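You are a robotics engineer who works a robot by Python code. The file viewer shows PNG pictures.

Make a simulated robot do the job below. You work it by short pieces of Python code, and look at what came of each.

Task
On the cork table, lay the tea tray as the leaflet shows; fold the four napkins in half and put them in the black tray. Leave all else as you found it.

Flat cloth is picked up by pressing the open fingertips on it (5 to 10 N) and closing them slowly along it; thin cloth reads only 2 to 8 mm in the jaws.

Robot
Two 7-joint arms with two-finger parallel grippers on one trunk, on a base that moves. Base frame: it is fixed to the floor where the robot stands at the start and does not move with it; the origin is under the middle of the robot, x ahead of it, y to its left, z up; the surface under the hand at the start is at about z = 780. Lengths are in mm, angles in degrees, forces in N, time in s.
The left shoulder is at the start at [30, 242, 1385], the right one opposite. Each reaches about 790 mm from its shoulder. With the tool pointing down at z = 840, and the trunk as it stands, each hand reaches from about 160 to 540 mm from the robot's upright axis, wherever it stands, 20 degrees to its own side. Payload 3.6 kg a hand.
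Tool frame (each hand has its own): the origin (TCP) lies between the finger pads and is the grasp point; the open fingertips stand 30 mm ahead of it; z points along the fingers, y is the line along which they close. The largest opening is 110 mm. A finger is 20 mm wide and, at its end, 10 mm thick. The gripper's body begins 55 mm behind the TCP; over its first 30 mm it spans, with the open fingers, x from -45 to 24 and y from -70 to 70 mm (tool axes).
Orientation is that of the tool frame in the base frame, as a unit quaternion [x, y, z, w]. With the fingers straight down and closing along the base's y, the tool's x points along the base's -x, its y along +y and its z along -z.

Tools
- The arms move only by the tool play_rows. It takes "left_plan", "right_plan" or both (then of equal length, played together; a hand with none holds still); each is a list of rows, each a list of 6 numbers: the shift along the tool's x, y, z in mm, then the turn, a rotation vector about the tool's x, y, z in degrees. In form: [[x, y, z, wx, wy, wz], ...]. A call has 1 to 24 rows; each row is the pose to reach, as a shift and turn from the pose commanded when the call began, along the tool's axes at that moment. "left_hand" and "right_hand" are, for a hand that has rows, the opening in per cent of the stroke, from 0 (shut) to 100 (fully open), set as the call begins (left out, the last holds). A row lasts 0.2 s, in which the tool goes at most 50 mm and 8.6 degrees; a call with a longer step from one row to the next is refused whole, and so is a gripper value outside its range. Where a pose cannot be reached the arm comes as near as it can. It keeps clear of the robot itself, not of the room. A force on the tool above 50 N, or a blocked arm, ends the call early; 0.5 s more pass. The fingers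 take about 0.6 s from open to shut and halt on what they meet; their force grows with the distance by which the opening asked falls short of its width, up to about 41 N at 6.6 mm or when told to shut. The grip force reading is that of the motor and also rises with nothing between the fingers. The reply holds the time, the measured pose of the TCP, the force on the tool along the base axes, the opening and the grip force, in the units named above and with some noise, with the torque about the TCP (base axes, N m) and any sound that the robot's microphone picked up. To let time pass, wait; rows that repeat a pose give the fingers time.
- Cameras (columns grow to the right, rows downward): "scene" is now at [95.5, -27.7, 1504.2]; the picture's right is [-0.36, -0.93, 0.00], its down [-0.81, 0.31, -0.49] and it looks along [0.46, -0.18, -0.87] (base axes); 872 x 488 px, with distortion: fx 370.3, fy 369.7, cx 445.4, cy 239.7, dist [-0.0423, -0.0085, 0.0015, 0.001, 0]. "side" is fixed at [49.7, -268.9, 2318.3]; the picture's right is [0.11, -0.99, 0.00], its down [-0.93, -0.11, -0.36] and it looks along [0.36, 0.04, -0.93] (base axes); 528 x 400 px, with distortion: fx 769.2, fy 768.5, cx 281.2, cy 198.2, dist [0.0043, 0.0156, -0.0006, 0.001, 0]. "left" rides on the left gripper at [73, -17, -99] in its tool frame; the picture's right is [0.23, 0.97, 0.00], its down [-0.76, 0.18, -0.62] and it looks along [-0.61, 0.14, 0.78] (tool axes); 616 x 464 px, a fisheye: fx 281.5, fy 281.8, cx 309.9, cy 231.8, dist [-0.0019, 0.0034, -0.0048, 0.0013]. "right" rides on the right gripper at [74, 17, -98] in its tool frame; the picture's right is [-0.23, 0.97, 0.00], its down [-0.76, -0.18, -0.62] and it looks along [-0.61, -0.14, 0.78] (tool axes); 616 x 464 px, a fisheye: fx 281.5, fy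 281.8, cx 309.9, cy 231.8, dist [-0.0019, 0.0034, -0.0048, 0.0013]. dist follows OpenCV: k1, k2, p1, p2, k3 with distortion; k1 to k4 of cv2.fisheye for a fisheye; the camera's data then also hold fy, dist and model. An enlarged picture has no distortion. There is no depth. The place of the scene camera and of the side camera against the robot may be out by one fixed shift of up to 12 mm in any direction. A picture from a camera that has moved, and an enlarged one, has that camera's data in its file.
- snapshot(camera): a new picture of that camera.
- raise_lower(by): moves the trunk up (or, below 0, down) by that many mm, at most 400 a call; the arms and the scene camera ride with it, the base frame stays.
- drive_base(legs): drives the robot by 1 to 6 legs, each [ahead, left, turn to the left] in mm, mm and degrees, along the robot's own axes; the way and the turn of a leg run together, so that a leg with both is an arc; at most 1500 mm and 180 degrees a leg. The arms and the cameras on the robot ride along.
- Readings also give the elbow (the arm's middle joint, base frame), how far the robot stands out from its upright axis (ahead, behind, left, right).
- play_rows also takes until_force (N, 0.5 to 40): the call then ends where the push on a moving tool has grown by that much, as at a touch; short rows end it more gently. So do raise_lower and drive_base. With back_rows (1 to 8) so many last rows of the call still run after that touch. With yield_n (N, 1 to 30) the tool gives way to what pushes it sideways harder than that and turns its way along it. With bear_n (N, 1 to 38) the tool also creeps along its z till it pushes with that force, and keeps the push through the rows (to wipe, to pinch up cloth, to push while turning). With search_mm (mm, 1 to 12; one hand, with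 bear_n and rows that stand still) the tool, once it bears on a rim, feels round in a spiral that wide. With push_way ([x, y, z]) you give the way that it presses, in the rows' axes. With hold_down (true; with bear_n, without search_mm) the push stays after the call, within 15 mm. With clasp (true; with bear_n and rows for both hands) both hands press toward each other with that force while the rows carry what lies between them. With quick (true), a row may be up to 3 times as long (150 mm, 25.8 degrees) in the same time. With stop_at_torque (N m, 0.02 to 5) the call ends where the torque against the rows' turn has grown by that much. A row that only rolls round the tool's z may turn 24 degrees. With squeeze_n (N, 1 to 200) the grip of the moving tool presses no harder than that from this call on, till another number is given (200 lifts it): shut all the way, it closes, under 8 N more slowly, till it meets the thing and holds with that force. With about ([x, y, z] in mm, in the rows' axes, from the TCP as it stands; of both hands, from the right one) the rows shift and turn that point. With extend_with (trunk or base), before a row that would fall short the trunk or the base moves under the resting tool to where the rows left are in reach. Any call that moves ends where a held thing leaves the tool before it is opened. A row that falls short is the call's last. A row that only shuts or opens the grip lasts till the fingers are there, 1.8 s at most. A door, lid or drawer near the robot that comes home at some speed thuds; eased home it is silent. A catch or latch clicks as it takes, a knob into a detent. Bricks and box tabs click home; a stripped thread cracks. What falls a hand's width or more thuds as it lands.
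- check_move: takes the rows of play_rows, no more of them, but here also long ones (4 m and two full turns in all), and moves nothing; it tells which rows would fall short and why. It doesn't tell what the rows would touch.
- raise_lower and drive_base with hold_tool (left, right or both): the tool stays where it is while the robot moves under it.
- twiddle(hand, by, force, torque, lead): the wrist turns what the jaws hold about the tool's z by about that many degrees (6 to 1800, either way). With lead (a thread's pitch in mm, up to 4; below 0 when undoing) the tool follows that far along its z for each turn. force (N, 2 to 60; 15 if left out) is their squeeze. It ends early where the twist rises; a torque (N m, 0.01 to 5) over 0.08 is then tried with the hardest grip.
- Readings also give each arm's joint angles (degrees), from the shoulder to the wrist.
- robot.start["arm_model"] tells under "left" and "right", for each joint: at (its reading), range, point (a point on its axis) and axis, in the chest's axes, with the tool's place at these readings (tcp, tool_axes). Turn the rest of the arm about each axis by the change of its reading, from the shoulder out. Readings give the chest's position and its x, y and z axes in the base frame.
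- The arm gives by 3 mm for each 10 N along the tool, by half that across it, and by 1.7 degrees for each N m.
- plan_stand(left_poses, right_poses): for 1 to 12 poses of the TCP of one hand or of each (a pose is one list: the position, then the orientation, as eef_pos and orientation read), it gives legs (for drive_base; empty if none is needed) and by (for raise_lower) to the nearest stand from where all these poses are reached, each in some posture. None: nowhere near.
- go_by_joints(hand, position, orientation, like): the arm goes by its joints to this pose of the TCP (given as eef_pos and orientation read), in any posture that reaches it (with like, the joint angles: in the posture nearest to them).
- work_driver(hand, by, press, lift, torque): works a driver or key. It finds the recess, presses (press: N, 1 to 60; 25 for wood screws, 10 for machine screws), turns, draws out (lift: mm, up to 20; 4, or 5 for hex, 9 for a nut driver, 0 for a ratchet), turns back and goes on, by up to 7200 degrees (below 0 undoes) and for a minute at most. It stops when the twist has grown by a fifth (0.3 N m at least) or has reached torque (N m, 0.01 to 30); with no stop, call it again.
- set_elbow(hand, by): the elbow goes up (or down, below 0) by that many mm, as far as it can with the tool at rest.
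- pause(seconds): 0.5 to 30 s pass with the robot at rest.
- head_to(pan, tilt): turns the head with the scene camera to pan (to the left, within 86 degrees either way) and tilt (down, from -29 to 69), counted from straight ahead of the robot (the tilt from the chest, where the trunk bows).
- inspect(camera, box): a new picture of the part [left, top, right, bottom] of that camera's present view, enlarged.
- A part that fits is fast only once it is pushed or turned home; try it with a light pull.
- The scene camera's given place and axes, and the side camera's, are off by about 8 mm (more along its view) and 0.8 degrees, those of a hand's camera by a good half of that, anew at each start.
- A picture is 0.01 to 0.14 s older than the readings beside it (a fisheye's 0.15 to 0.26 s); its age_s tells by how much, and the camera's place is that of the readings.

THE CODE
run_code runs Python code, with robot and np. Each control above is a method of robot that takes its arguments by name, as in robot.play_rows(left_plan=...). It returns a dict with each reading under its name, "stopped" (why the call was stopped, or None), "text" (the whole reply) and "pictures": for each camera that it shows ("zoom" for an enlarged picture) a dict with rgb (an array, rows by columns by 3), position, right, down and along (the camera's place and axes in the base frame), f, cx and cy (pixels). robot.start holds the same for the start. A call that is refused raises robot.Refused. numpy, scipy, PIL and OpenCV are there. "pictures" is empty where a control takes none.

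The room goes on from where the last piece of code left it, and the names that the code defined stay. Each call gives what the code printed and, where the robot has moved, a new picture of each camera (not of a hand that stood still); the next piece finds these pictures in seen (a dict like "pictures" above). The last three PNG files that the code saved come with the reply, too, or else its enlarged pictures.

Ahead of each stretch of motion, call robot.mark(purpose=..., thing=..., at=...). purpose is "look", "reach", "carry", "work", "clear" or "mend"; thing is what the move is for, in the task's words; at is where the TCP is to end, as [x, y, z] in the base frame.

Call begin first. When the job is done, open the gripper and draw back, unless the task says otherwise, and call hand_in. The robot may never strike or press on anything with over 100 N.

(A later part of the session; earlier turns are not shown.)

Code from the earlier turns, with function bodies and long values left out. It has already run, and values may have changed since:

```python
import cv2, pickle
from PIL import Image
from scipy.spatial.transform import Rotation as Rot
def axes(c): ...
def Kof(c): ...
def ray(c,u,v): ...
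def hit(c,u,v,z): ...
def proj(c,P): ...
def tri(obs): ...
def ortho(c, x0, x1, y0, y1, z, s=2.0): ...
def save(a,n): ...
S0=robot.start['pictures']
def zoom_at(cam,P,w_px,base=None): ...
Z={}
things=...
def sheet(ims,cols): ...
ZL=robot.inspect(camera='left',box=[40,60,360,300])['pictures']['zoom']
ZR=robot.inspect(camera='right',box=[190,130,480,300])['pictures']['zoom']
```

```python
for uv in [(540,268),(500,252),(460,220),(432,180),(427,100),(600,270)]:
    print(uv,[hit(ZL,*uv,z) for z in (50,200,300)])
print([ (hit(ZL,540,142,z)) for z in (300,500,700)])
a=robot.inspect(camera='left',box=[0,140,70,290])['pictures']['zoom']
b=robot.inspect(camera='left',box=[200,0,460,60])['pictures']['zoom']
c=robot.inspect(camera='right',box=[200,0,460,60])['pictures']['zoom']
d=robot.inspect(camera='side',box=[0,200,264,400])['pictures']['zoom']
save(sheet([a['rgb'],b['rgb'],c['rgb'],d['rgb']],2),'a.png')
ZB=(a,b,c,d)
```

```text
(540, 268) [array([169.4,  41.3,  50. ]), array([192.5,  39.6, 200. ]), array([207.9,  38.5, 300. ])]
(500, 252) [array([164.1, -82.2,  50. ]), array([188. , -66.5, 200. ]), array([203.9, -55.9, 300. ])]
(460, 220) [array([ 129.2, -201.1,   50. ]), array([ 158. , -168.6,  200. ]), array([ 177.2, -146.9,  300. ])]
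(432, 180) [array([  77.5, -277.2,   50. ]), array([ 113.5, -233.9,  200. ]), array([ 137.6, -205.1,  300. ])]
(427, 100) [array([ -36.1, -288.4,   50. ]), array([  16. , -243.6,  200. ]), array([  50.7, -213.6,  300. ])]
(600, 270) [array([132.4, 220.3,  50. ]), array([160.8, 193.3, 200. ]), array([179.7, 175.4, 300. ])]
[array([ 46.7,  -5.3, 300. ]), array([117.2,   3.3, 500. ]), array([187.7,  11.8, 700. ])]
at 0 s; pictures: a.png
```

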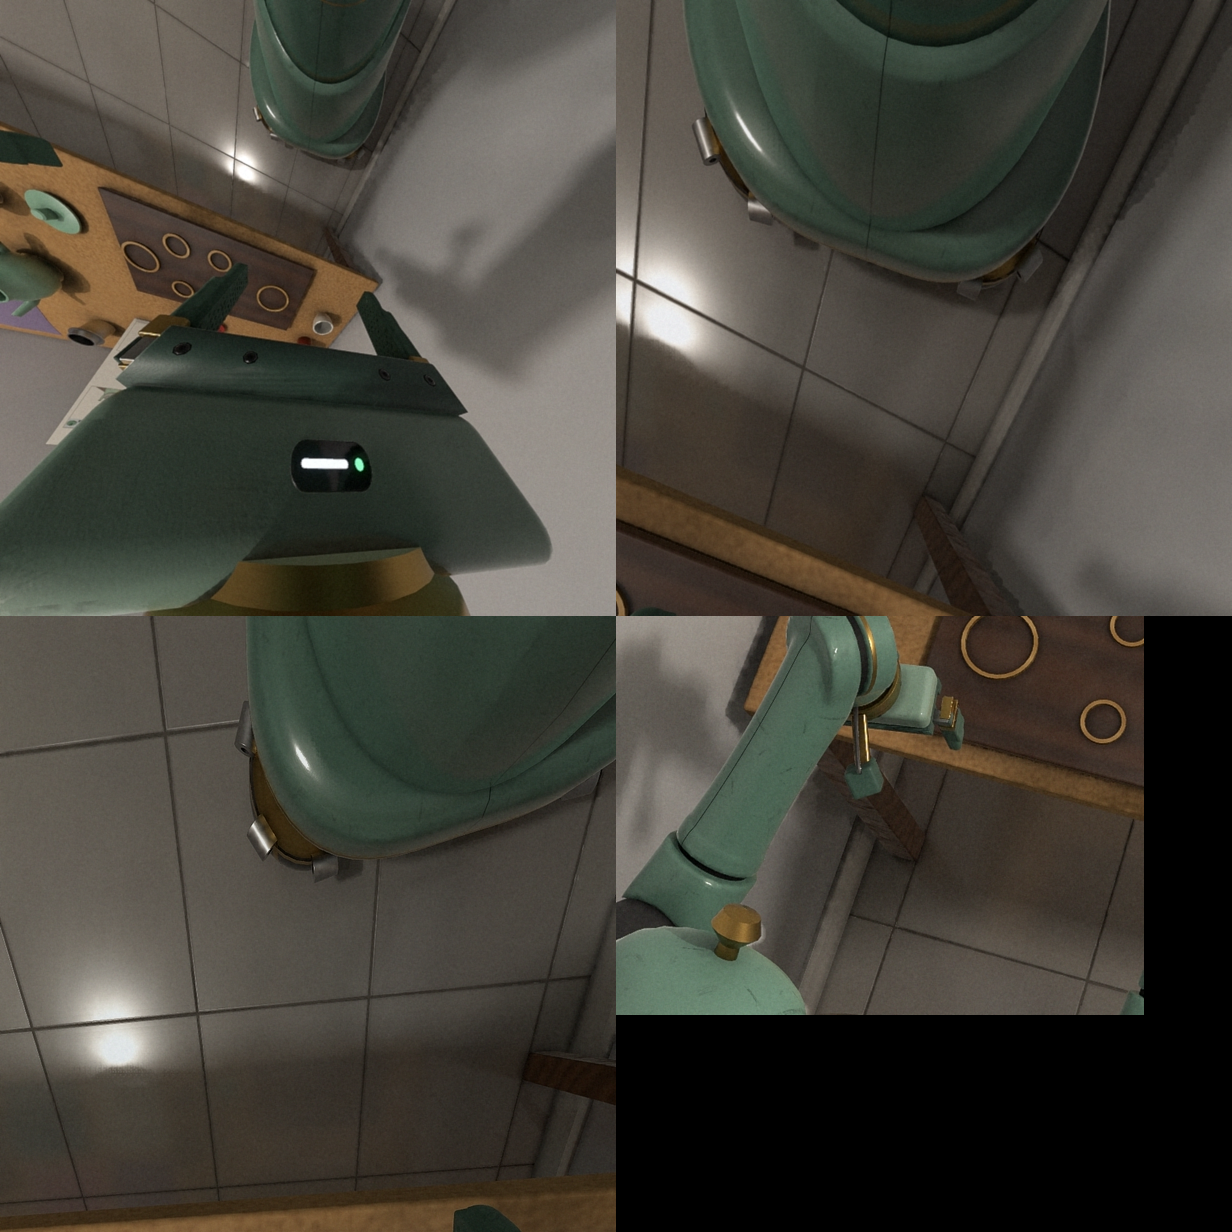

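```python
from scipy.optimize import least_squares
from scipy.ndimage import map_coordinates, gaussian_filter, gaussian_filter1d
def samp(img,uv): return map_coordinates(img,[uv[...,1],uv[...,0]],order=1,mode='constant',cval=np.nan)
def gray(c): return c['rgb'].astype(float)@np.array([.4,.45,.15])
def edge_pts(c,ctr,r,pol,w=3.,img=None,angs=None,ming=2,sig=2):
    img=gaussian_filter(gray(c) if img is None else img,0.7)
    an=np.radians(np.arange(0,360,4) if angs is None else np.array(angs)); rs=r+np.arange(-w,w+.01,.1)
    P=np.stack([ctr[0]+np.outer(np.cos(an),rs),ctr[1]+np.outer(np.sin(an),rs),np.full((len(an),len(rs)),ctr[2])],-1)
    v=samp(img,proj(c,P.reshape(-1,3)).reshape(len(an),len(rs),2))
    g=gaussian_filter1d(v,sig,axis=1,order=1,mode='nearest')*10
    g=np.abs(g) if pol==0 else g*pol
    g=np.nan_to_num(g,nan=-1); i=g.argmax(1); ok=(g.max(1)>ming)&(i>1)&(i<len(rs)-2)
    return P[np.arange(len(an)),i][ok]
def cfit(pts,ctr,r,fixr=False,fs=.2):
    f=lambda p:np.hypot(pts[:,0]-p[0],pts[:,1]-p[1])-(r if fixr else p[2])
    s=least_squares(f,[ctr[0],ctr[1],r],loss='cauchy',f_scale=fs); e=f(s.x)
    return np.array([s.x[0],s.x[1],ctr[2]]),s.x[2],(np.abs(e)<.5)
def coarse(c,ctr,specs,R=12,img=None,angs=None):
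    img=gaussian_filter(gray(c) if img is None else img,1.); an=np.radians(np.arange(0,360,6) if angs is None else np.array(angs)); best=None
    ds=np.arange(-R,R+.1,.7); D=np.stack(np.meshgrid(ds,ds),-1).reshape(-1,2); sc=np.zeros(len(D))
    for r,pol in specs:
        vs=[]
        for rr in (r-.9,r+.9):
            P=np.zeros((len(D),len(an),3)); P[...,0]=ctr[0]+D[:,:1]+rr*np.cos(an); P[...,1]=ctr[1]+D[:,1:]+rr*np.sin(an); P[...,2]=ctr[2]
            vs.append(samp(img,proj(c,P.reshape(-1,3)).reshape(len(D),len(an),2)))
        d=np.nan_to_num(vs[1]-vs[0]); d=np.abs(d) if pol==0 else d*pol
        sc+=np.clip(d,-25,25).mean(1)
    d=D[sc.argmax()]; return np.array([ctr[0]+d[0],ctr[1]+d[1],ctr[2]])
def circ(c,ctr,r,pol,R=12,img=None,angs=None,specs=None,w=2.,fixr=False):
    if R: ctr=coarse(c,ctr,specs or [(r,pol)],R,img,angs)
    for ww in (w,1.2):
        p=edge_pts(c,ctr,r,pol,ww,img,angs); ctr,r2,inl=cfit(p,ctr,r,fixr)
        if not fixr: r=r2
    return ctr,r,p,inl
def draw(c,circs=(),pts=(),im=None,col=(0,255,255)):
    im=np.ascontiguousarray(c['rgb']).copy() if im is None else im
    an=np.radians(np.arange(0,360,6))
    for ctr,r in circs:
        for u,v in proj(c,np.stack([ctr[0]+r*np.cos(an),ctr[1]+r*np.sin(an),np.full(len(an),ctr[2])],1)):
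            if abs(u)<5000 and abs(v)<5000: cv2.circle(im,(int(round(u)),int(round(v))),0,col,2)
    for p in pts:
        u,v=proj(c,p)[0]; cv2.drawMarker(im,(int(round(u)),int(round(v))),(255,0,255),cv2.MARKER_CROSS,9,1)
    return im
def zoomP(cam,P,rad,base=None):
    c=base if base is not None else robot.snapshot(camera=cam)['pictures'][cam]
    H,W=c['rgb'].shape[:2]; P=np.array(P,float)
    uv=proj(c,[P+d for d in rad*np.vstack([np.eye(3),-np.eye(3)])]); l,t=uv.min(0); r_,b=uv.max(0)
    box=[int(max(l,0)),int(max(t,0)),int(min(r_+1,W)),int(min(b+1,H))]
    return robot.inspect(camera=cam,box=box)['pictures']['zoom']
rings0={'P':([578,-17],41.5),'C':([536,-300],33),'FL':([613,-152],23.5),'FR':([601,-234],23.5),'NL':([503,-137],23.5),'NR':([490,-219],23.5)}
OBS={}; ims=[]
for cam,keys in [('side',['P','C','FL','FR','NL','NR']),('scene',['P','C','FL','FR','NL','NR']),('left',['P','C','FR','NL','NR']),('right',['C','NR'])]:
    for k in keys:
        (x,y),ro=rings0[k]; z=zoomP(cam,[x,y,795],ro+22,S0[cam]); img=z['rgb'][...,0].astype(float)-z['rgb'][...,2]*.5
        c0=coarse(z,[x,y,795],[(ro,-1),(ro-4,1)],18,img)
        o=circ(z,c0,ro,-1,0,img); i=circ(z,c0,ro-4,1,0,img)
        print(cam,k,o[0],round(o[1],1),o[3].sum(),i[0],round(i[1],1),i[3].sum())
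        OBS[cam,k]=(z,(o[0]+i[0])/2,(o[1]+i[1])/2)
        ims.append(cv2.resize(draw(z,[(o[0],o[1]),(i[0],i[1])]),(400,int(400*z['rgb'].shape[0]/z['rgb'].shape[1]))))
save(sheet(ims,5),'a.png')
```

```text
side P [578.1 -18.6 795. ] 40.4 88 [578.2 -18.6 795. ] 36.2 87
side C [ 534.8 -300.7  795. ] 32.5 74 [ 534.8 -300.7  795. ] 28.4 74
side FL [ 612.7 -155.8  795. ] 23.5 90 [ 612.7 -155.8  795. ] 19.4 90
side FR [ 600.4 -236.8  795. ] 23.5 90 [ 600.4 -236.8  795. ] 19.3 90
side NL [ 503.9 -138.9  795. ] 23.5 90 [ 503.9 -138.9  795. ] 19.4 90
side NR [ 491.6 -220.1  795. ] 23.5 90 [ 491.6 -220.1  795. ] 19.4 90
scene P [573.   -7.4 795. ] 40.8 57 [573.   -7.4 795. ] 36.7 56
scene C [ 533.5 -293.   795. ] 32.8 90 [ 533.5 -293.   795. ] 28.7 90
scene FL [ 610.  -145.3  795. ] 23.7 90 [ 610.  -145.3  795. ] 19.6 90
scene FR [ 598.7 -227.5  795. ] 23.7 90 [ 598.7 -227.5  795. ] 19.6 89
scene NL [ 499.8 -129.7  795. ] 23.7 90 [ 499.8 -129.7  795. ] 19.6 90
scene NR [ 488.5 -211.9  795. ] 23.7 89 [ 488.5 -211.9  795. ] 19.6 90
left P [567.3 -12.9 795. ] 41.5 90 [567.3 -12.9 795. ] 37.2 90
left C [ 520.4 -304.8  795. ] 33.6 90 [ 520.5 -304.8  795. ] 29.3 90
left FR [ 588.2 -238.6  795. ] 24.1 81 [ 588.2 -238.5  795. ] 19.9 90
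left NL [ 490.2 -136.6  795. ] 24.2 87 [ 490.2 -136.6  795. ] 20.0 90
left NR [ 476.6 -220.8  795. ] 24.3 90 [ 476.6 -220.8  795. ] 20.1 90
right C [ 522.2 -280.7  795. ] 33.2 53 [ 522.  -280.6  795. ] 28.9 57
right NR [ 502.5 -232.9  795. ] 22.8 38 [ 503.  -232.8  795. ] 19.1 32
at 0 s; pictures: a.png
```

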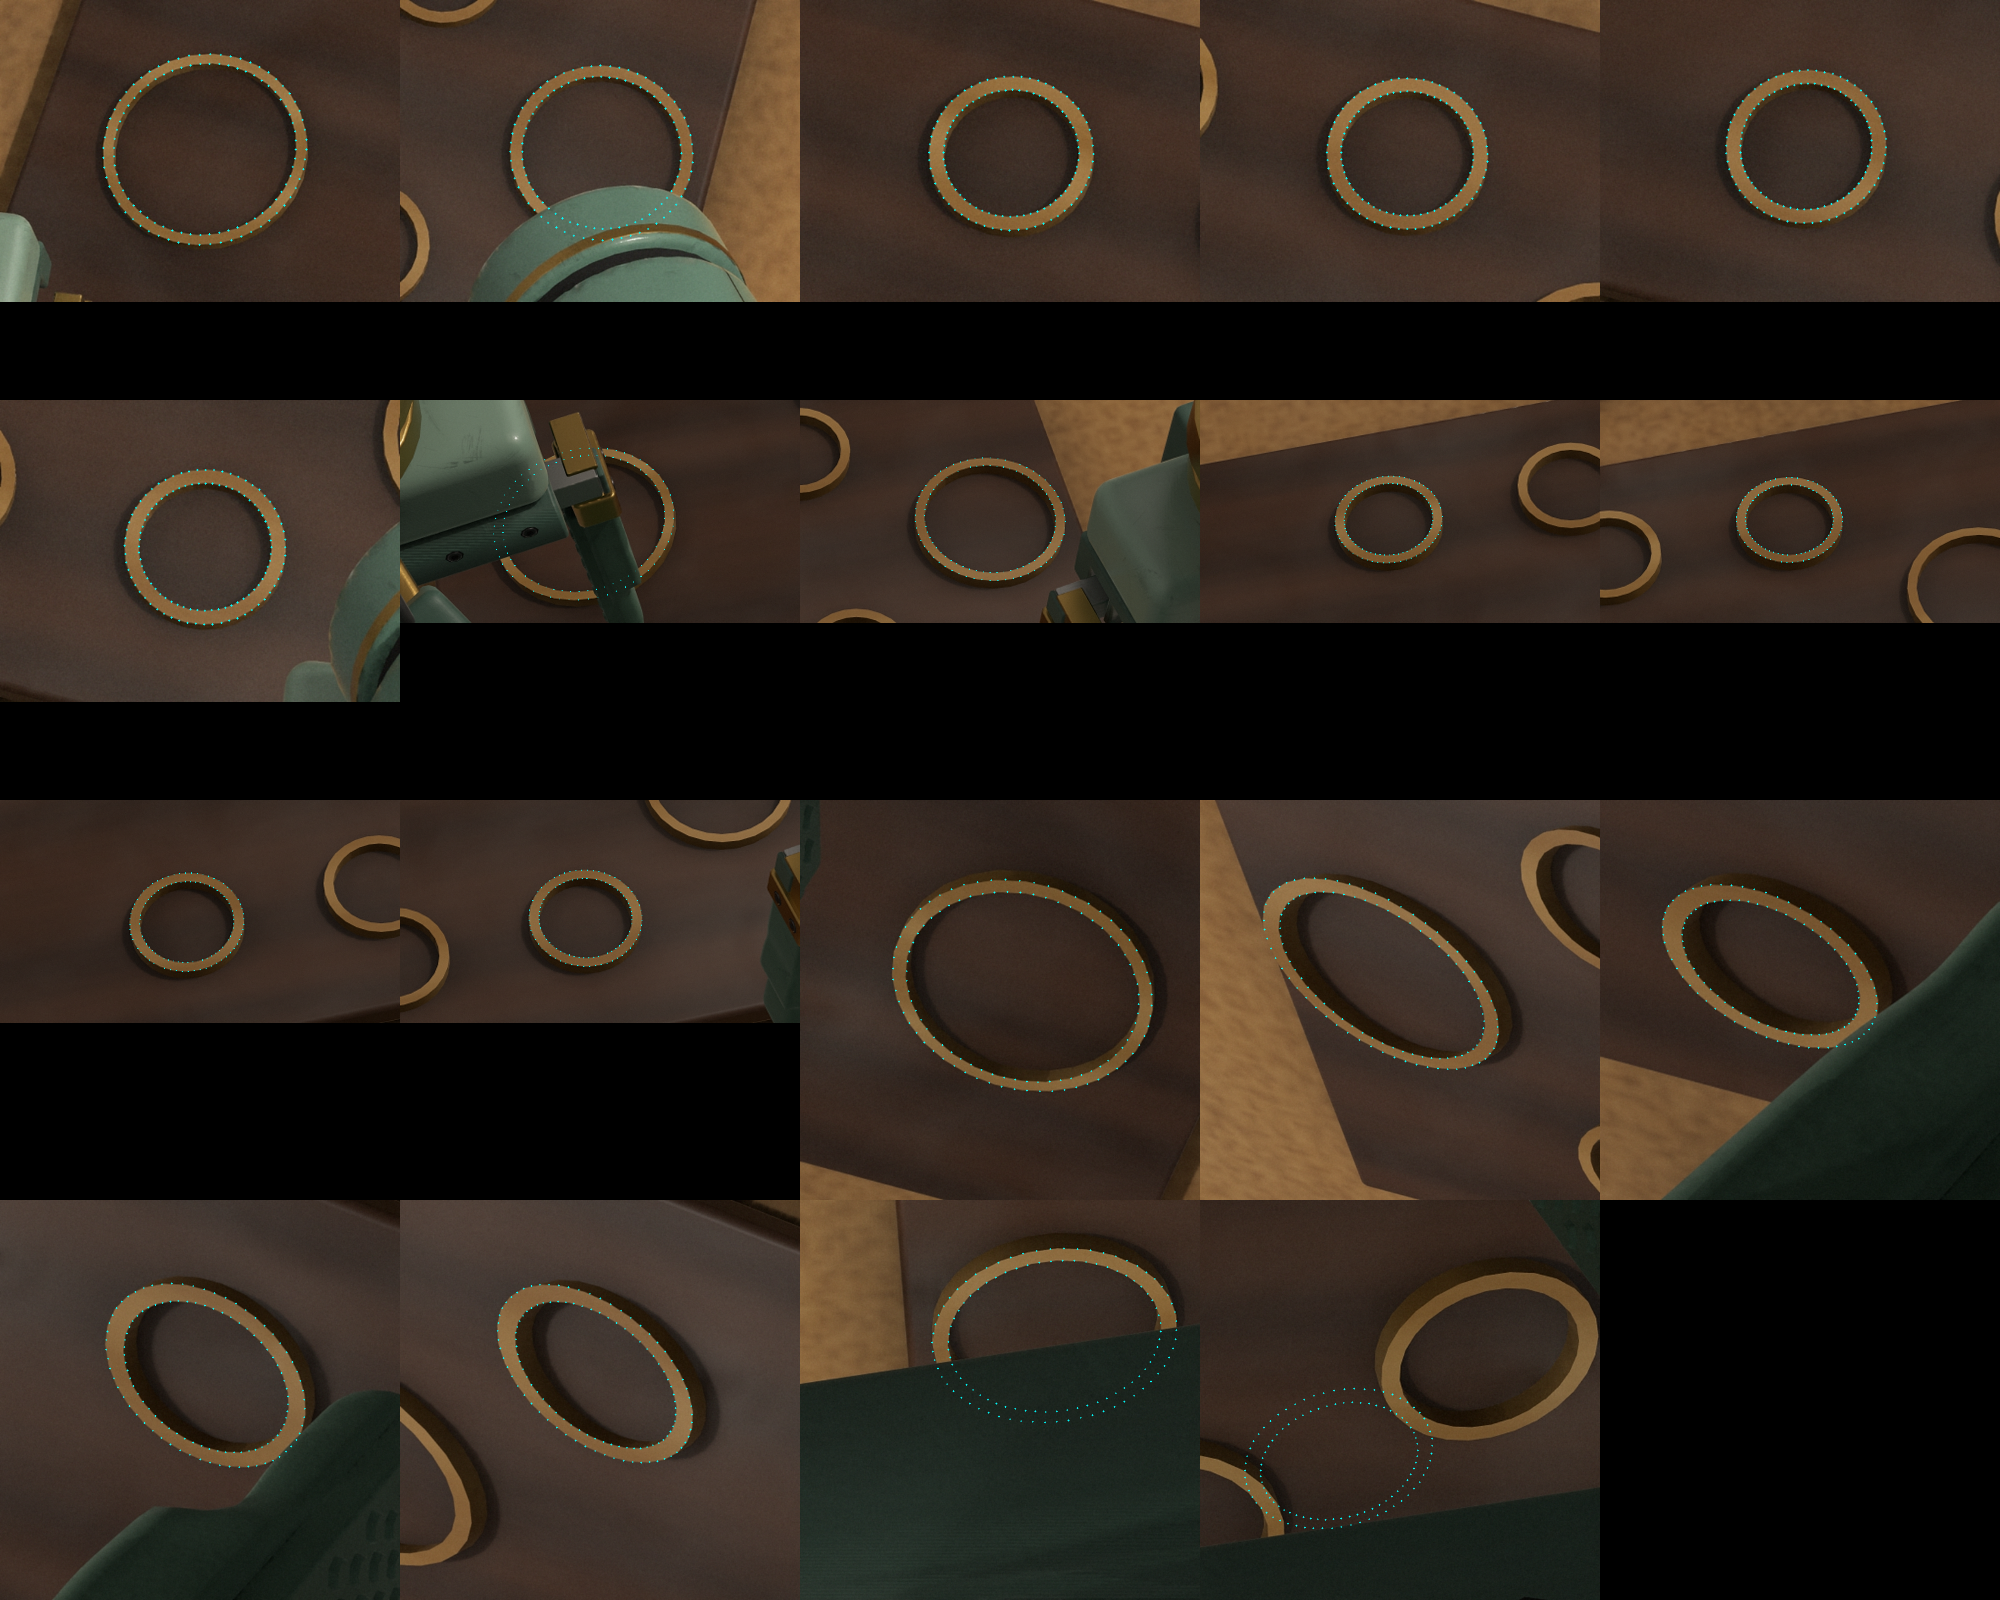

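```python
z=zoomP('right',[478,-202,795],45,S0['right']); img=z['rgb'][...,0].astype(float)-z['rgb'][...,2]*.5
c0=coarse(z,[478,-202,795],[(23.8,-1),(19.8,1)],12,img); o=circ(z,c0,23.8,-1,0,img); i=circ(z,c0,19.8,1,0,img); print(o[0],o[1],i[0],i[1],o[3].sum())
OBS['right','NR']=(z,(o[0]+i[0])/2,(o[1]+i[1])/2)
def pose(r,h): return np.array(r[h+'_eef_pos'],float),Rot.from_quat(r[h+'_orientation'])
FT={};ims=[]
for h in ('left','right'):
    p,R=pose(robot.start,h)
    for s in (1,-1):
        P=p+R.apply([0,s*58,22])
        z=zoomP(h,P,22,S0[h]); FT[h,h,s]=z
        ims.append(draw(z,pts=[p+R.apply([x,s*y,30]) for x in(-10,10) for y in (55.1,65.1)]))
save(sheet(ims,2),'a.png')
ims=[]
for cam,h,s in [('scene','left',-1),('scene','right',1),('side','left',-1),('side','right',1),('side','right',-1),('left','right',1)]:
    p,R=pose(robot.start,h); P=p+R.apply([0,s*58,10]); z=zoomP(cam,P,45,S0[cam]); FT[cam,h,s]=z
    ims.append(draw(z,pts=[p+R.apply([x,s*y,30]) for x in(-10,10) for y in (55.1,65.1)]))
save(sheet(ims,2),'b.png')
```

```text
[ 478.9 -197.8  795. ] 24.04433638093627 [ 478.9 -197.8  795. ] 19.84551455678849 90
at 0 s; pictures: a.png, b.png
```

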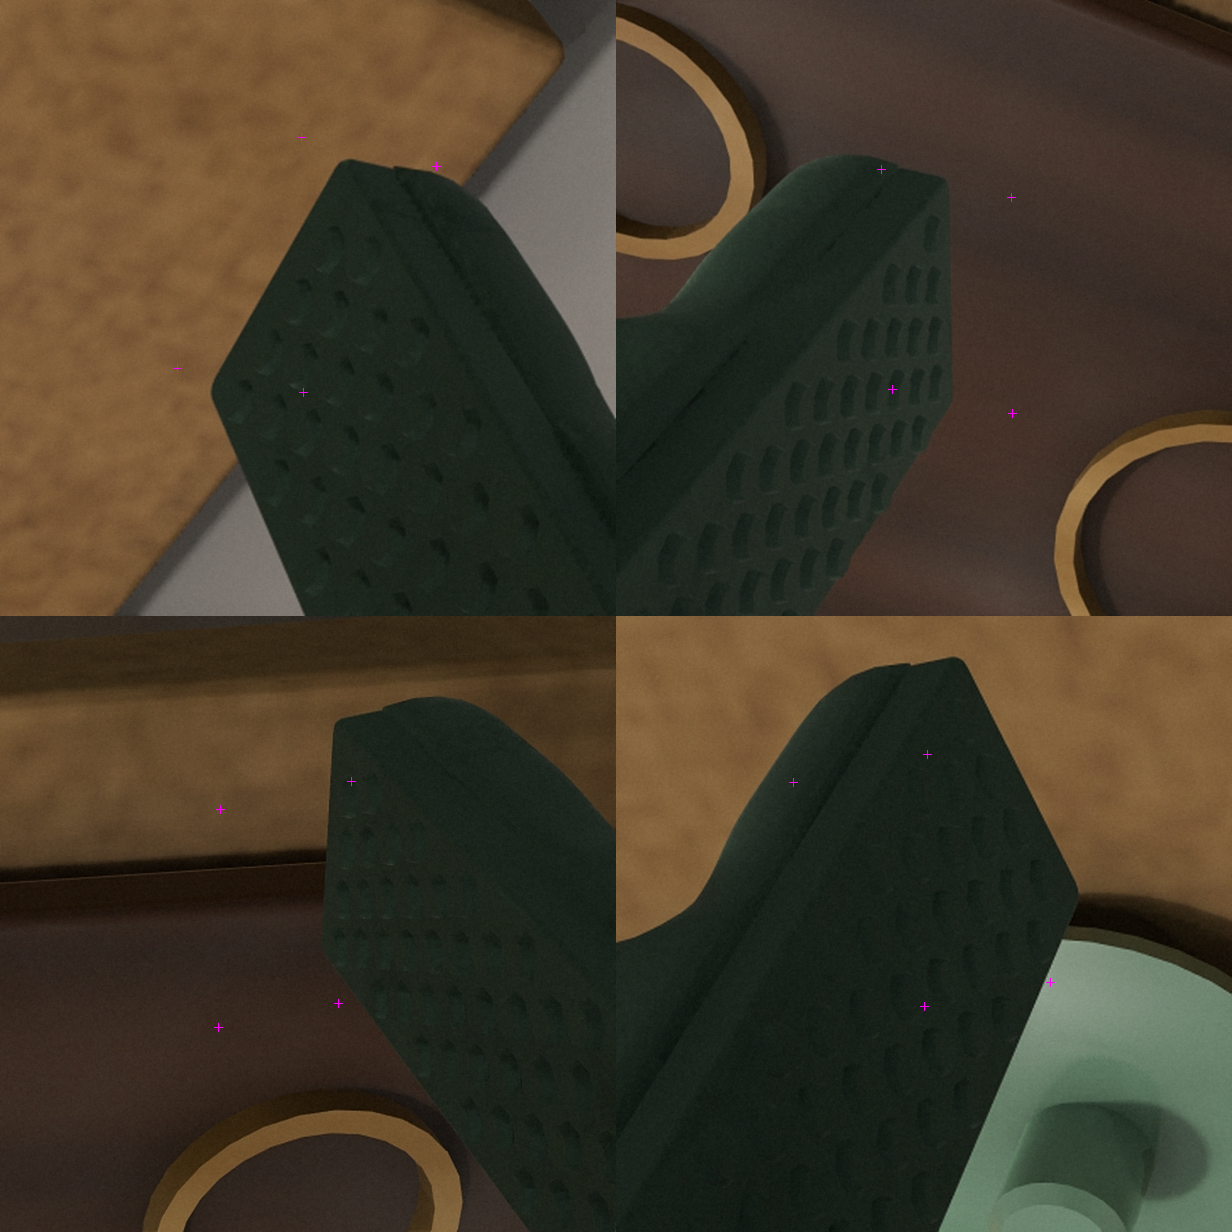

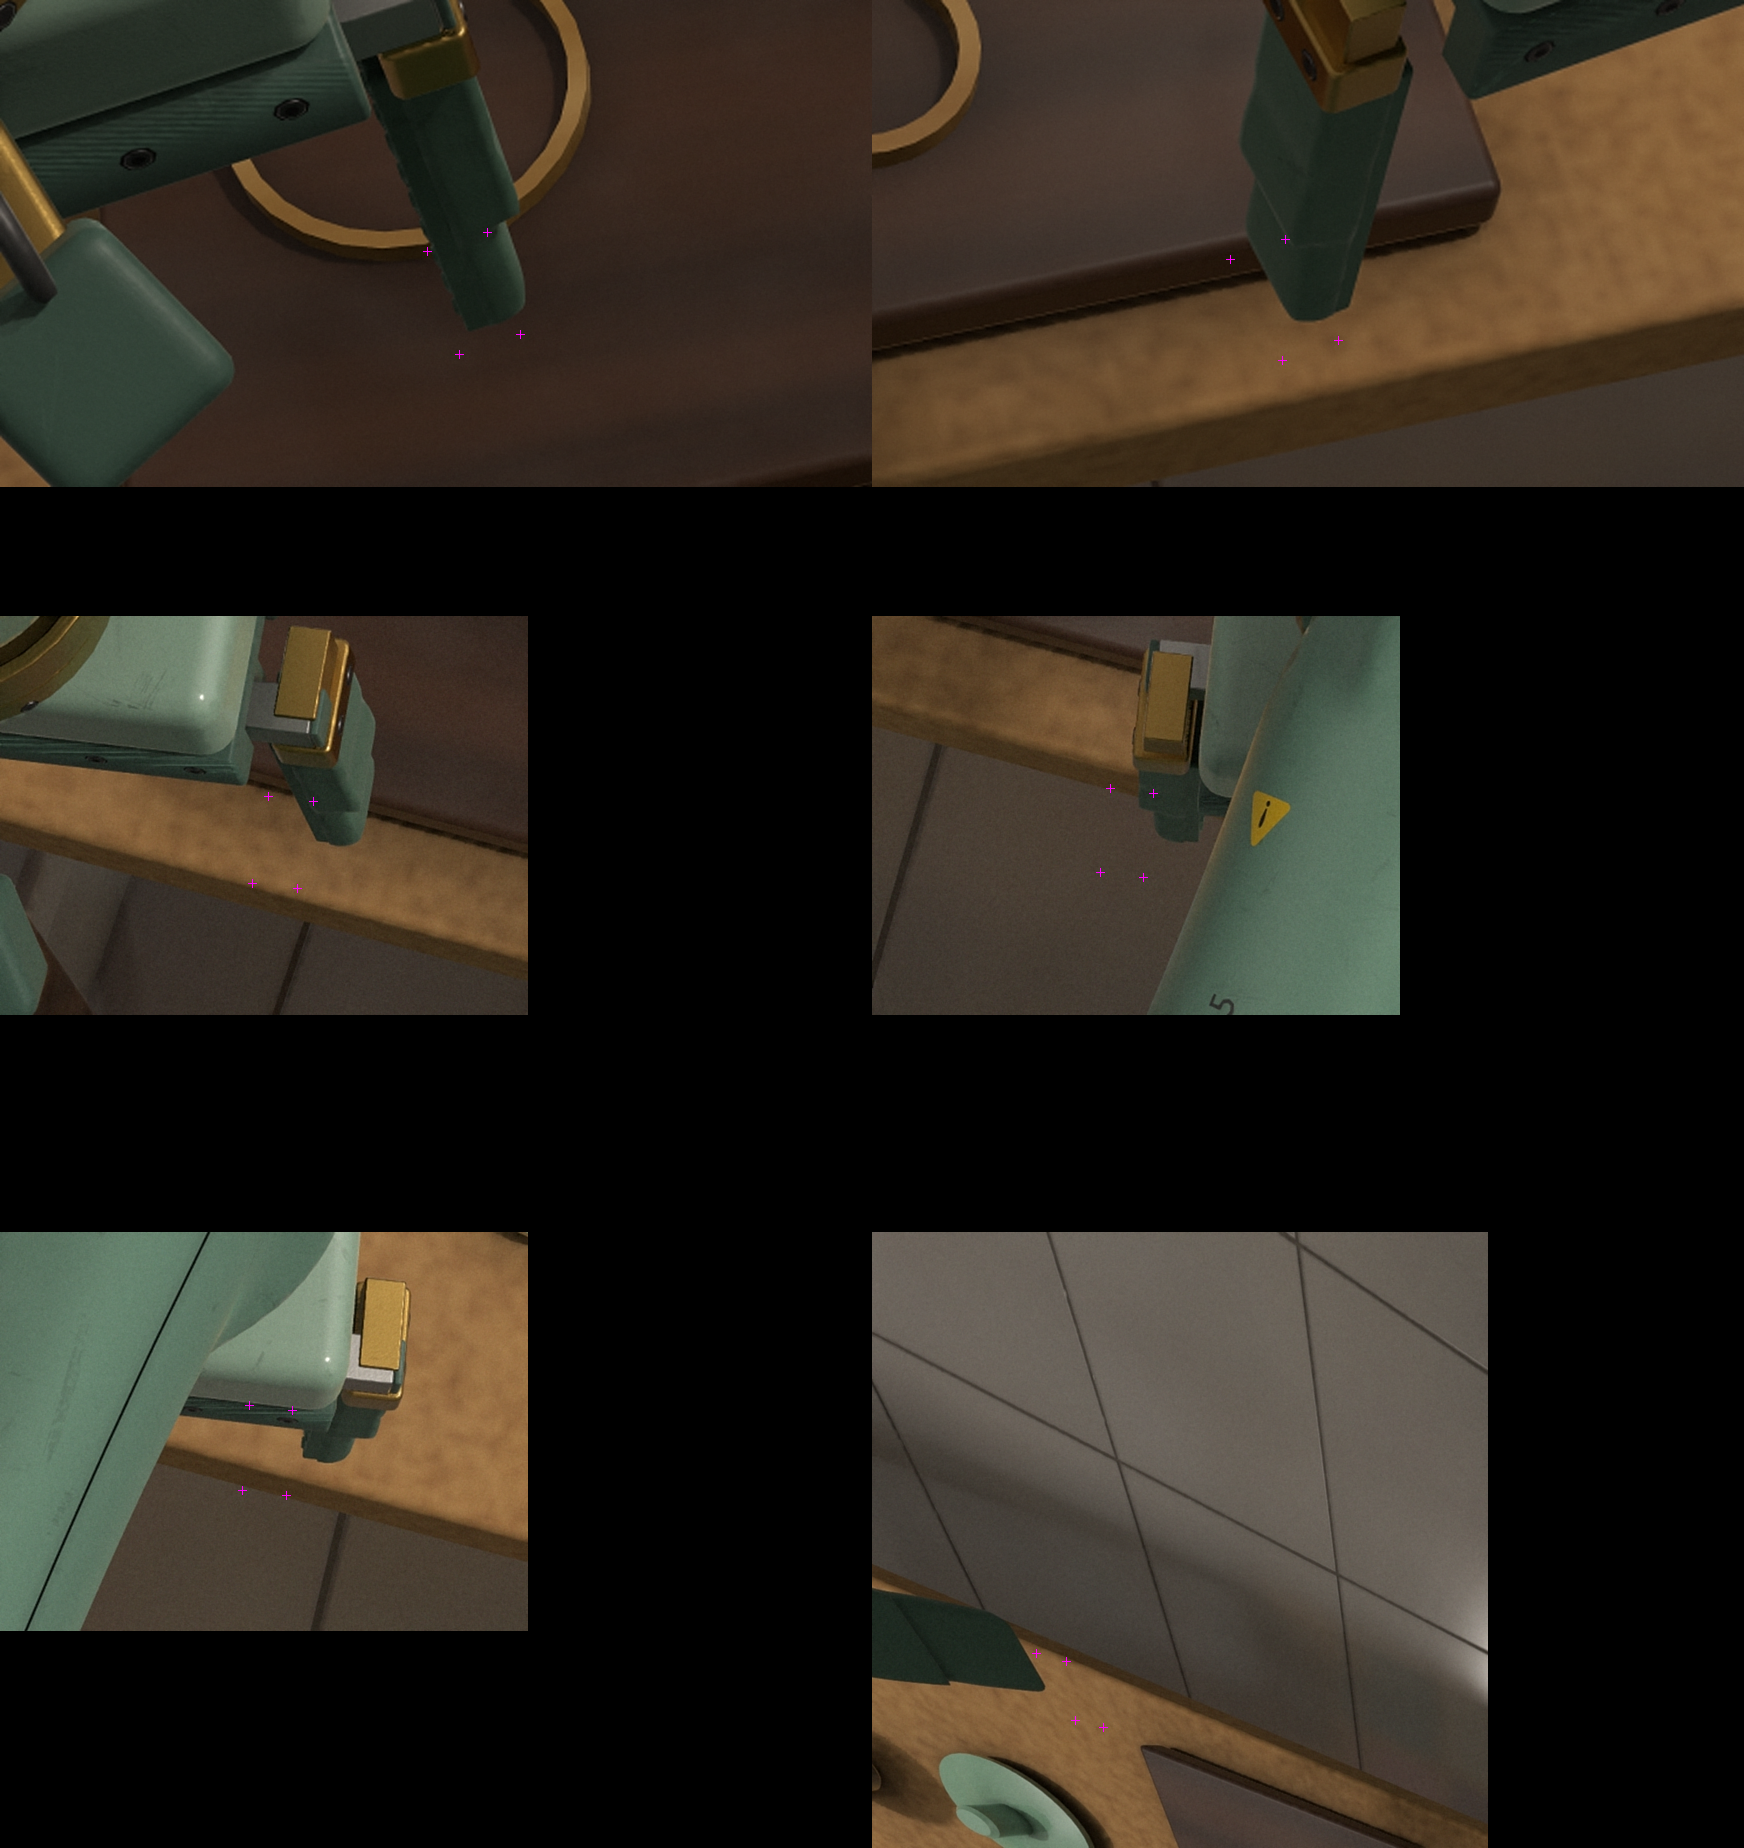

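```python
ims=[];ZZ={}
for cam,k,P,rad in [('left','cupN',[615,140,820],55),('left','glid',[480,-430,800],55),('left','pot',[630,-570,840],110),('left','str',[820,-550,820],70),('right','glid',[482,-415,795],50),('right','cupR',[478,-520,815],55),('right','cupN',[615,150,815],70),('left','rlid',[730,-187,795],50)]:
    try:
        z=zoomP(cam,P,rad,S0[cam]); ZZ[cam,k]=z; ims.append(z['rgb'])
    except Exception as e: print(cam,k,e)
save(sheet(ims,3),'a.png')
```

```text
at 0 s; pictures: a.png
```

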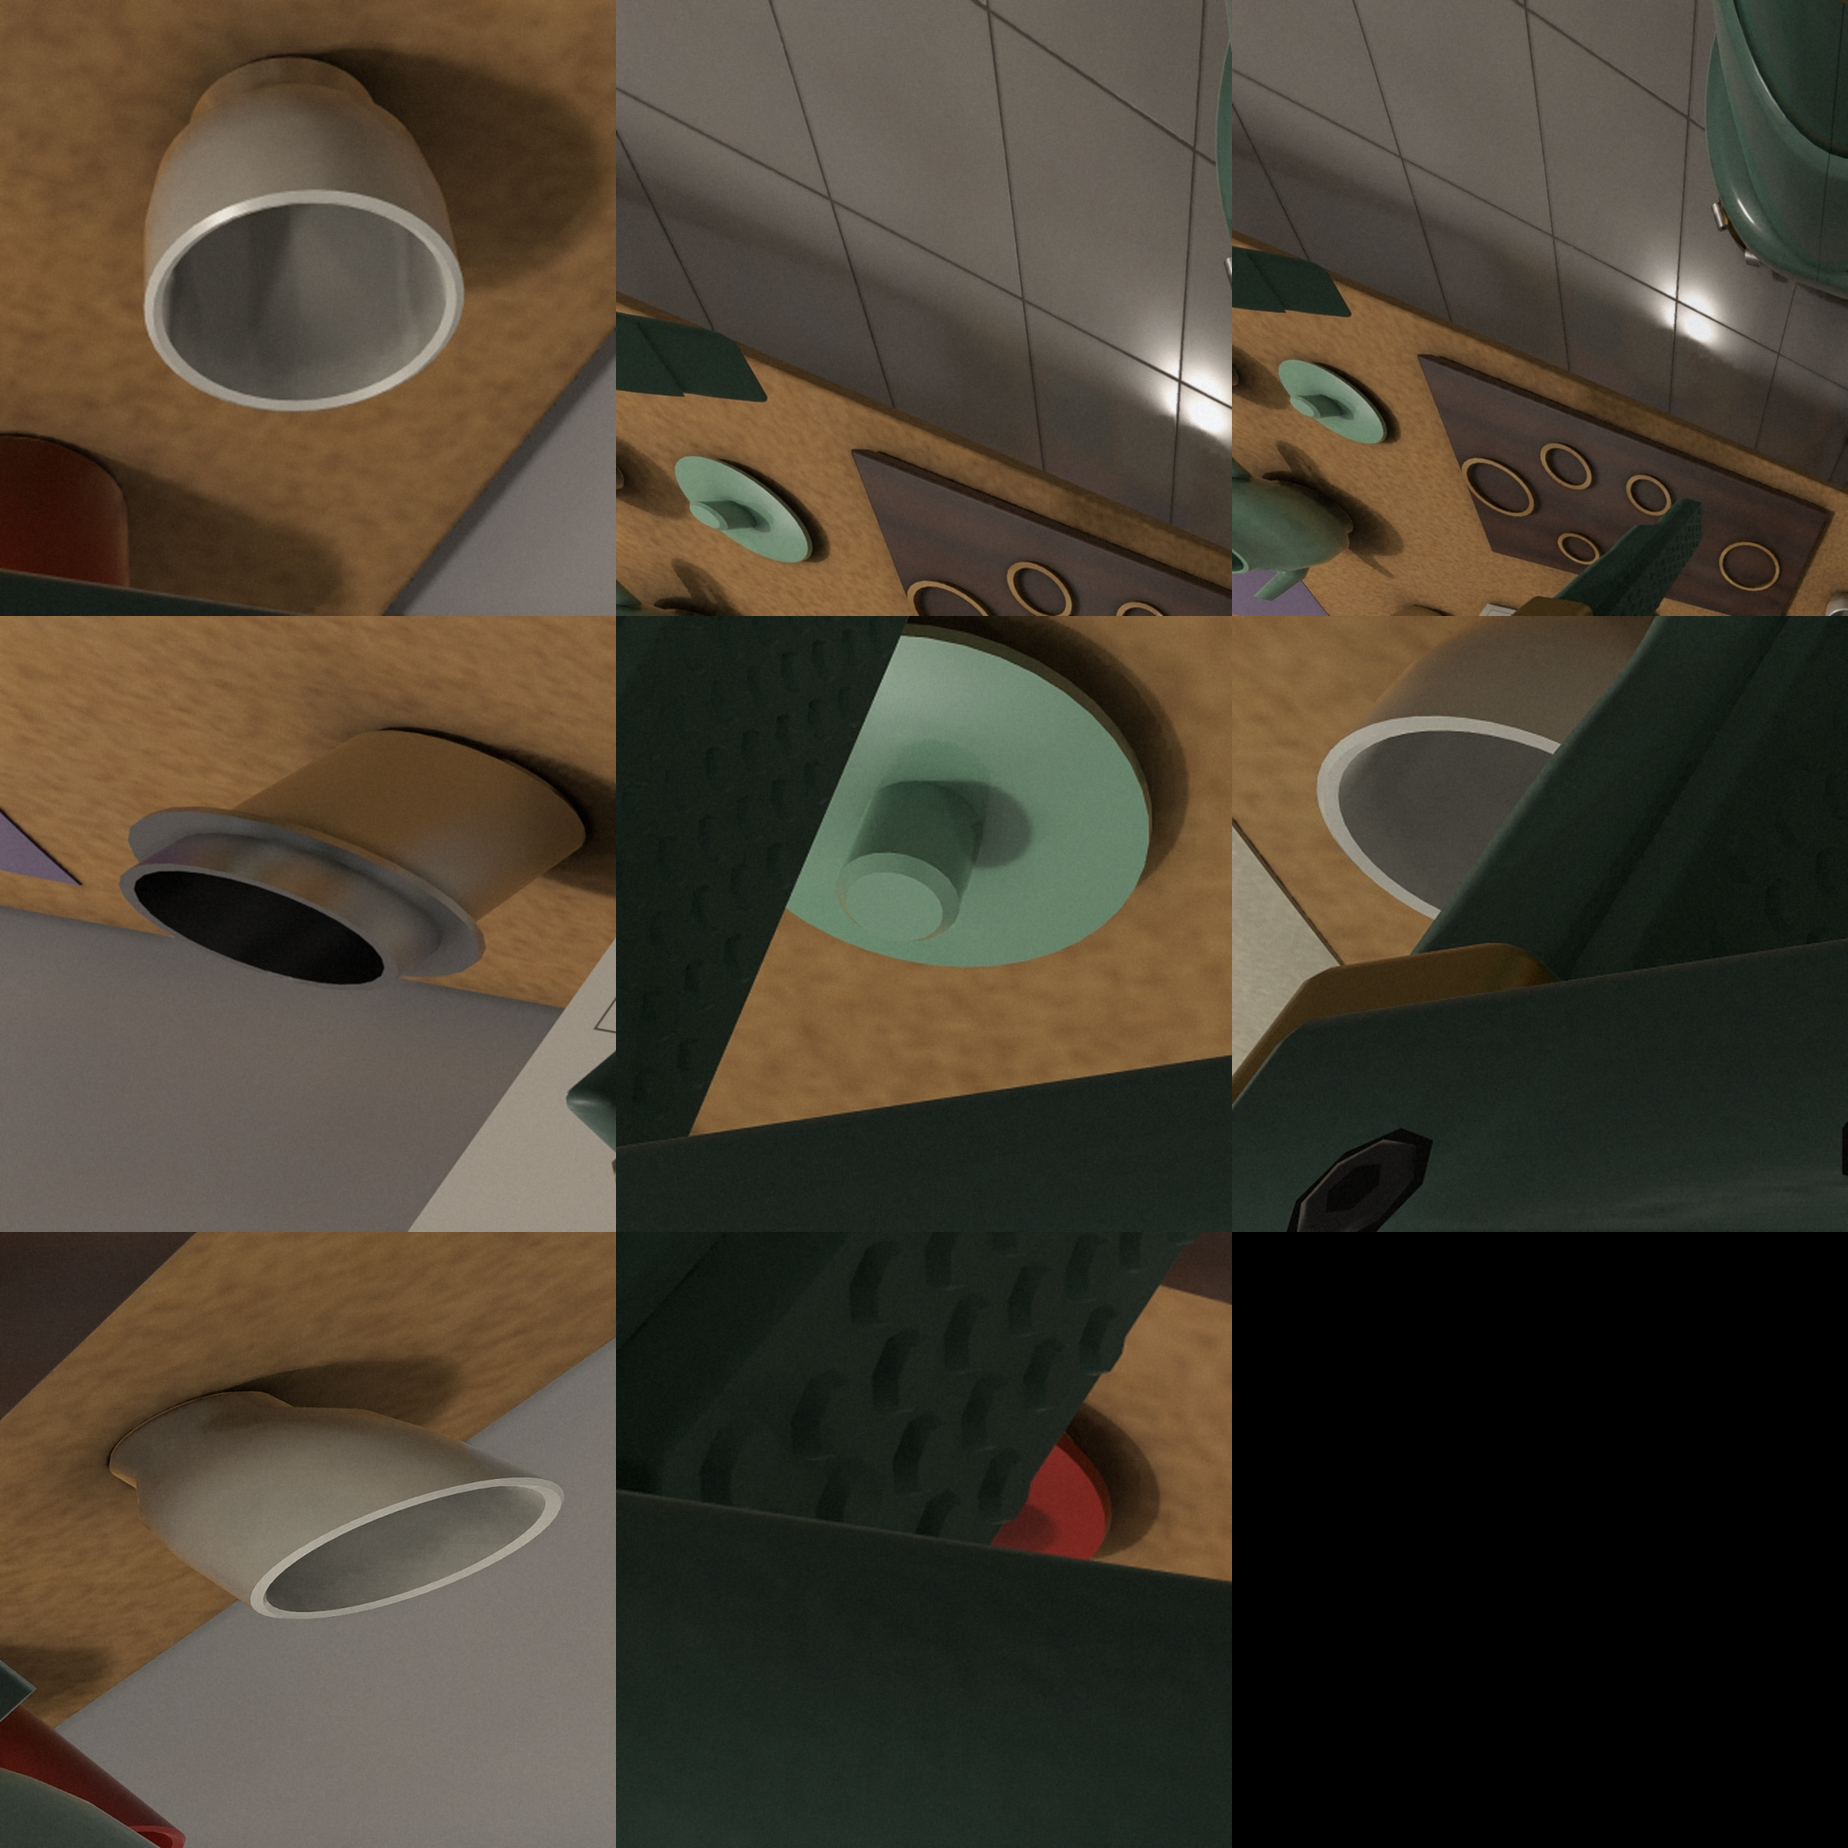

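```python
def camrays(c,uv): return np.array([ray(c,u,v) for u,v in uv])@np.linalg.inv(axes(c))
def orthon(A):
    U,_,Vt=np.linalg.svd(A); return U@Vt
CAL={k:np.zeros(6) for k in ('side','scene','left','right')}   # camera-local shift (mm), turn (deg)
OFF={}  # per posture: world shift, turn about the TCP
def corr_pose(c,cam,cal=None,off=None,tcp=None):
    A=orthon(axes(c)); x=CAL[cam] if cal is None else cal
    p=np.array(c['position'],float)+x[:3]@A; A=Rot.from_rotvec(np.radians(x[3:])).as_matrix().T@A
    if off is not None:
        Q=Rot.from_rotvec(np.radians(off[3:])).as_matrix(); p=tcp+Q@(p-tcp)+off[:3]; A=A@Q.T
    return p,A
def fix(c,cam,off=None,tcp=None):
    p,A=corr_pose(c,cam,None,off,tcp); d=dict(c); d['position']=p; d['right'],d['down'],d['along']=A; return d
BAobs=[]  # (cam, picture, posture key, kind, name, rays)
TCPS={('left',0):pose(robot.start,'left'),('right',0):pose(robot.start,'right')}
PAR={}   # name -> value
def add_circle(cam,c,pk,name,rname,zname,pts_world,cfix=None):
    uv=proj(cfix or c,pts_world); BAobs.append((cam,c,pk,'circ',(name,rname,zname),camrays(c,uv[::3])))
def add_tip(cam,c,pk,hand_pk,sx,sy,gap,uv): BAobs.append((cam,c,pk,'tip',(hand_pk,sx,sy,gap),camrays(c,[uv])))
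def add_pt(cam,c,pk,name,zname,uv): BAobs.append((cam,c,pk,'pt',(name,zname),camrays(c,[uv])))
for (cam,k),(z,ctr,rm) in OBS.items():
    img=z['rgb'][...,0].astype(float)-z['rgb'][...,2]*.5
    for nm,r,pol in (('o',rm+2.08,-1),('i',rm-2.08,1)):
        o=circ(z,ctr,r,pol,0,img); rn='r_'+(k if k in'PC' else 'S')+nm
        add_circle(cam,z,(cam,0) if cam in('left','right') else None,'ring'+k,rn,'z_ring',o[2][o[3]])
        PAR[rn]=np.array([r]); PAR['ring'+k]=ctr[:2].copy()
PAR['z_ring']=np.array([800.]); PAR['fw']=np.array([10.])
for h,s,uv1,uv2 in [('left',1,(343,156),(209,393)),('left',-1,(332,178),(337,401)),('right',1,(334,104),(322,334)),('right',-1,(345,38),(464,276))]:
    add_tip(h,FT[h,h,s],(h,0),(h,0),1,s,110.2,uv1); add_tip(h,FT[h,h,s],(h,0),(h,0),-1,s,110.2,uv2)
add_tip('scene',FT['scene','left',-1],None,('left',0),1,-1,110.2,(469,331))
add_tip('scene',FT['scene','right',1],None,('right',0),1,1,110.2,(1351-872,308))
add_tip('side',FT['side','left',-1],None,('left',0),1,-1,110.2,(317,841-616))
add_tip('side',FT['side','right',1],None,('right',0),1,1,110.2,(1198-872,842-616))
add_tip('side',FT['side','right',-1],None,('right',0),1,-1,110.2,(303,1458-1232))
def solveBA(verbose=True):
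    global OFF
    for k in TCPS: OFF.setdefault(k,np.zeros(6))
    blocks=[('c',k,CAL[k]) for k in CAL]+[('o',k,OFF[k]) for k in OFF]+[('p',k,PAR[k]) for k in PAR]
    x0=np.concatenate([b[2] for b in blocks]); idx=np.cumsum([0]+[len(b[2]) for b in blocks])
    def un(x):
        D={'c':{},'o':{},'p':{}}
        for n,b in enumerate(blocks): D[b[0]][b[1]]=x[idx[n]:idx[n+1]]
        return D
    def res(x,split=False):
        D=un(x); out=[]; cache={}
        for cam,c,pk,kind,nm,rays in BAobs:
            key=(cam,pk,tuple(c['position']),tuple(c['along']))
            if key not in cache: cache[key]=corr_pose(c,cam,D['c'][cam],D['o'][pk] if pk else None,TCPS[pk][0] if pk else None)
            p,A=cache[key]; d=rays@A
            if kind=='circ':
                z=D['p'][nm[2]][0]; P=p+d*((z-p[2])/d[:,2:3]); cc=D['p'][nm[0]]
                out.append((np.hypot(P[:,0]-cc[0],P[:,1]-cc[1])-D['p'][nm[1]][0])*np.abs(d[:,2])**.5/.4)
            else:
                if kind=='tip':
                    hp,sx,sy,gap=nm; t,R=TCPS[hp]; o=D['o'][hp]
                    P=t+o[:3]+Rot.from_rotvec(np.radians(o[3:])).apply(R.apply([sx*D['p']['fw'][0],sy*gap/2,30])); sg=.2 if cam==hp[0] else .5
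                else: P=np.r_[D['p'][nm[0]],D['p'][nm[1]]]; sg=.4
                v=P-p; out.append((v-d[0]*(v@d[0]))/sg)
        if split: return out
        for k,v in D['c'].items(): out.append(v/(np.array([8,8,10,.7,.7,.7]) if k in('side','scene') else np.array([4,4,5,.45,.45,.45])))
        for k,v in D['o'].items(): out.append(v/np.array([2.5,2.5,2.5,.3,.3,.3]))
        out.append((D['p']['fw']-10)/.2)
        return np.concatenate(out)
    s=least_squares(res,x0,loss='soft_l1',f_scale=2.); D=un(s.x)
    CAL.update(D['c']); OFF.update(D['o']); PAR.update(D['p'])
    if verbose:
        with np.printoptions(precision=2):
            for k in CAL: print(k,CAL[k])
            for k in OFF: print(k,OFF[k])
            print({k:np.round(v,1).tolist() for k,v in PAR.items()})
            print([(o[0],o[4],round(float(np.sqrt((e**2).mean())),1)) for o,e in zip(BAobs,res(s.x,True)) if np.sqrt((e**2).mean())>.8])
solveBA()
```

```text
side [-7.86 12.32 10.3   0.15 -0.25 -0.11]
scene [-1.74  1.56  8.32 -0.2   0.01  0.59]
left [ 0.23 -2.63 10.   -0.39  0.33 -0.55]
right [-4.63  4.09  8.17 -0.45 -0.07 -0.54]
('left', 0) [ 0.27 -1.73  0.74  0.35 -0.2   0.21]
('right', 0) [ 0.34  0.92  0.64  0.   -0.1  -0.04]
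{'r_Po': [40.0], 'ringP': [565.9, -7.3], 'r_Pi': [35.9], 'r_Co': [32.1], 'ringC': [523.7, -286.4], 'r_Ci': [28.0], 'r_So': [23.2], 'ringFL': [600.4, -142.8], 'r_Si': [19.1], 'ringFR': [588.3, -223.0], 'ringNL': [492.8, -126.6], 'ringNR': [480.7, -206.9], 'z_ring': [800.3], 'fw': [9.7]}
[]
at 0 s; pictures: none, as the robot has not moved
```

```python
def F0(c,cam): 
    pk=(cam,0) if cam in('left','right') else None
    return fix(c,cam,OFF[pk] if pk else None,TCPS[pk][0] if pk else None)
sd=lambda k:F0(Z['side',k],'side'); sc=lambda k:F0(Z['scene',k],'scene'); L=lambda k:F0(ZZ['left',k],'left'); Rr=lambda k:F0(ZZ['right',k],'right')
print('pot rim',tri([(sd('pot'),264,196),(sc('pot'),435,206)]))
print('spout',tri([(sd('pot'),295,49),(sc('pot'),359,82)]))
print('str rim',tri([(sd('str'),791-528,198),(sc('str'),1292-872,219),(L('str'),260,925-616)]))
print('glid knob',tri([(sd('glid'),1326-1056,196),(Rr('glid'),894-616,905-616),(L('glid'),706-616,516)]))
print('cupN',tri([(sd('cupN'),1328-1056,191),(L('cupN'),304,299),(Rr('cupN'),410,1548-1232)]))
print('cupM',tri([(sd('cupM'),800-528,596-399),(sc('cupM'),421,722-487)]))
print('rlid knob',tri([(sd('cupM'),560-528,527-399),(sc('cupM'),203,770-487)]))
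print('purple corner',tri([(sd('pot'),408,208),(F0(Z['side','pot'],'side'),408,208),(sc('pot'),536,240)]), 'cream corner',tri([(sd('pot'),406,293),(sc('pot'),569,317)]))
```

```text
pot rim (array([ 617.6, -541.3,  867.4]), [0.3, 0.3])
spout (array([ 702. , -555.9,  859.4]), [0.2, 0.2])
str rim (array([ 810.3, -521.9,  836.2]), [0.2, 0.7, 0.9])
glid knob (array([ 475.5, -414.9,  808.6]), [0.4, 0.4, 0.1])
cupN (array([609.9, 139.7, 826.7]), [1.5, 0.6, 1.3])
cupM (array([ 703.9, -263.6,  824.9]), [0.1, 0.1])
rlid knob (array([ 728.9, -175.3,  807. ]), [0.2, 0.2])
purple corner (array([ 646.9, -631.1,  794.1]), [2.1, 2.1, 4.1]) cream corner (array([ 607.7, -633.7,  778.6]), [0.1, 0.1])
at 0 s; pictures: none, as the robot has not moved
```

```python
ims=[]
def addc(cam,zc,name,rn,zn,ctr,r,pol,R=4,img=None,angs=None,pk='auto',add=True,w=2.):
    if pk=='auto': pk=(cam,0) if cam in('left','right') else None
    c=fix(zc,cam,OFF[pk] if pk else None,TCPS[pk][0] if pk else None)
    im=None if img is None else img(c['rgb'].astype(float))
    o=circ(c,np.array(ctr,float),r,pol,R,im,angs,w=w)
    print(cam,name,rn,o[0],round(o[1],1),o[3].sum())
    if add:
        add_circle(cam,zc,pk,name,rn,zn,o[2][o[3]],c); PAR.setdefault(name,o[0][:2].copy()); PAR.setdefault(rn,np.array([o[1]])); PAR.setdefault(zn,np.array([float(ctr[2])]))
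    a=draw(c,[(o[0],o[1])]); ims.append(cv2.resize(a,(400,int(400*a.shape[0]/a.shape[1]))))
    return o
blue=lambda a:a[...,2]; gmr=lambda a:a[...,1]-a[...,0]; rmg=lambda a:a[...,0]-1.5*a[...,1]
for cam,zc,k,ctr in [('side',Z['side','cupN'],'cupN',[610,139.7,826]),('left',ZZ['left','cupN'],'cupN',[610,139.7,826]),('right',ZZ['right','cupN'],'cupN',[610,139.7,826]),('side',Z['side','cupM'],'cupM',[704,-263.6,826]),('scene',Z['scene','cupM'],'cupM',[704,-263.6,826]),
   ('side',Z['side','cupR'],'cupR',hit(sd('cupR'),256,614-399,826)),('right',ZZ['right','cupR'],'cupR',hit(sd('cupR'),256,614-399,826)),('side',Z['side','cupF'],'cupF',hit(sd('cupF'),797-528,182,826))]:
    addc(cam,zc,k,'r_cup','z_cup',ctr,27.6,-1,5,blue)
for cam,zc in [('side',Z['side','pot']),('scene',Z['scene','pot'])]:
    addc(cam,zc,'pot','r_poti','z_pot',[617.6,-541.3,867.4],32.5,1,2,lambda a:a[...,1])
for cam,zc in [('side',Z['side','str']),('scene',Z['scene','str']),('left',ZZ['left','str'])]:
    addc(cam,zc,'str','r_stri','z_str',[810.3,-521.9,836.2],26,0 if cam=='side' else 1,2)
gl=hit(sd('glid'),1319-1056,210,788); print(gl)
for cam,zc in [('side',Z['side','glid']),('right',ZZ['right','glid']),('left',ZZ['left','glid'])]:
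    addc(cam,zc,'glid','r_glid','z_glid',[475.5,-414.9,788],33,-1,4,blue)
save(sheet(ims,5),'a.png')
```

```text
side cupN r_cup [611.1 139.5 826. ] 27.8 77
left cupN r_cup [611.3 139.7 826. ] 27.7 90
right cupN r_cup [611.5 140.9 826. ] 27.9 66
side cupM r_cup [ 703.7 -263.5  826. ] 27.7 90
scene cupM r_cup [ 703.5 -263.4  826. ] 27.6 90
side cupR r_cup [ 466.  -511.6  826. ] 27.7 90
right cupR r_cup [ 466.  -510.8  826. ] 27.6 65
side cupF r_cup [816.4 138.7 826. ] 27.7 85
side pot r_poti [ 617.8 -541.1  867.4] 33.5 89
scene pot r_poti [ 617.  -540.1  867.4] 33.4 69
side str r_stri [ 810.8 -521.6  836.2] 26.5 82
scene str r_stri [ 811.4 -521.9  836.2] 26.5 90
left str r_stri [ 811.1 -522.1  836.2] 26.4 90
[ 476.  -415.2  788. ]
side glid r_glid [ 476.  -414.9  788. ] 33.6 90
right glid r_glid [ 476.2 -414.9  788. ] 33.5 68
left glid r_glid [ 475.8 -415.5  788. ] 33.7 82
at 0 s; pictures: a.png
```

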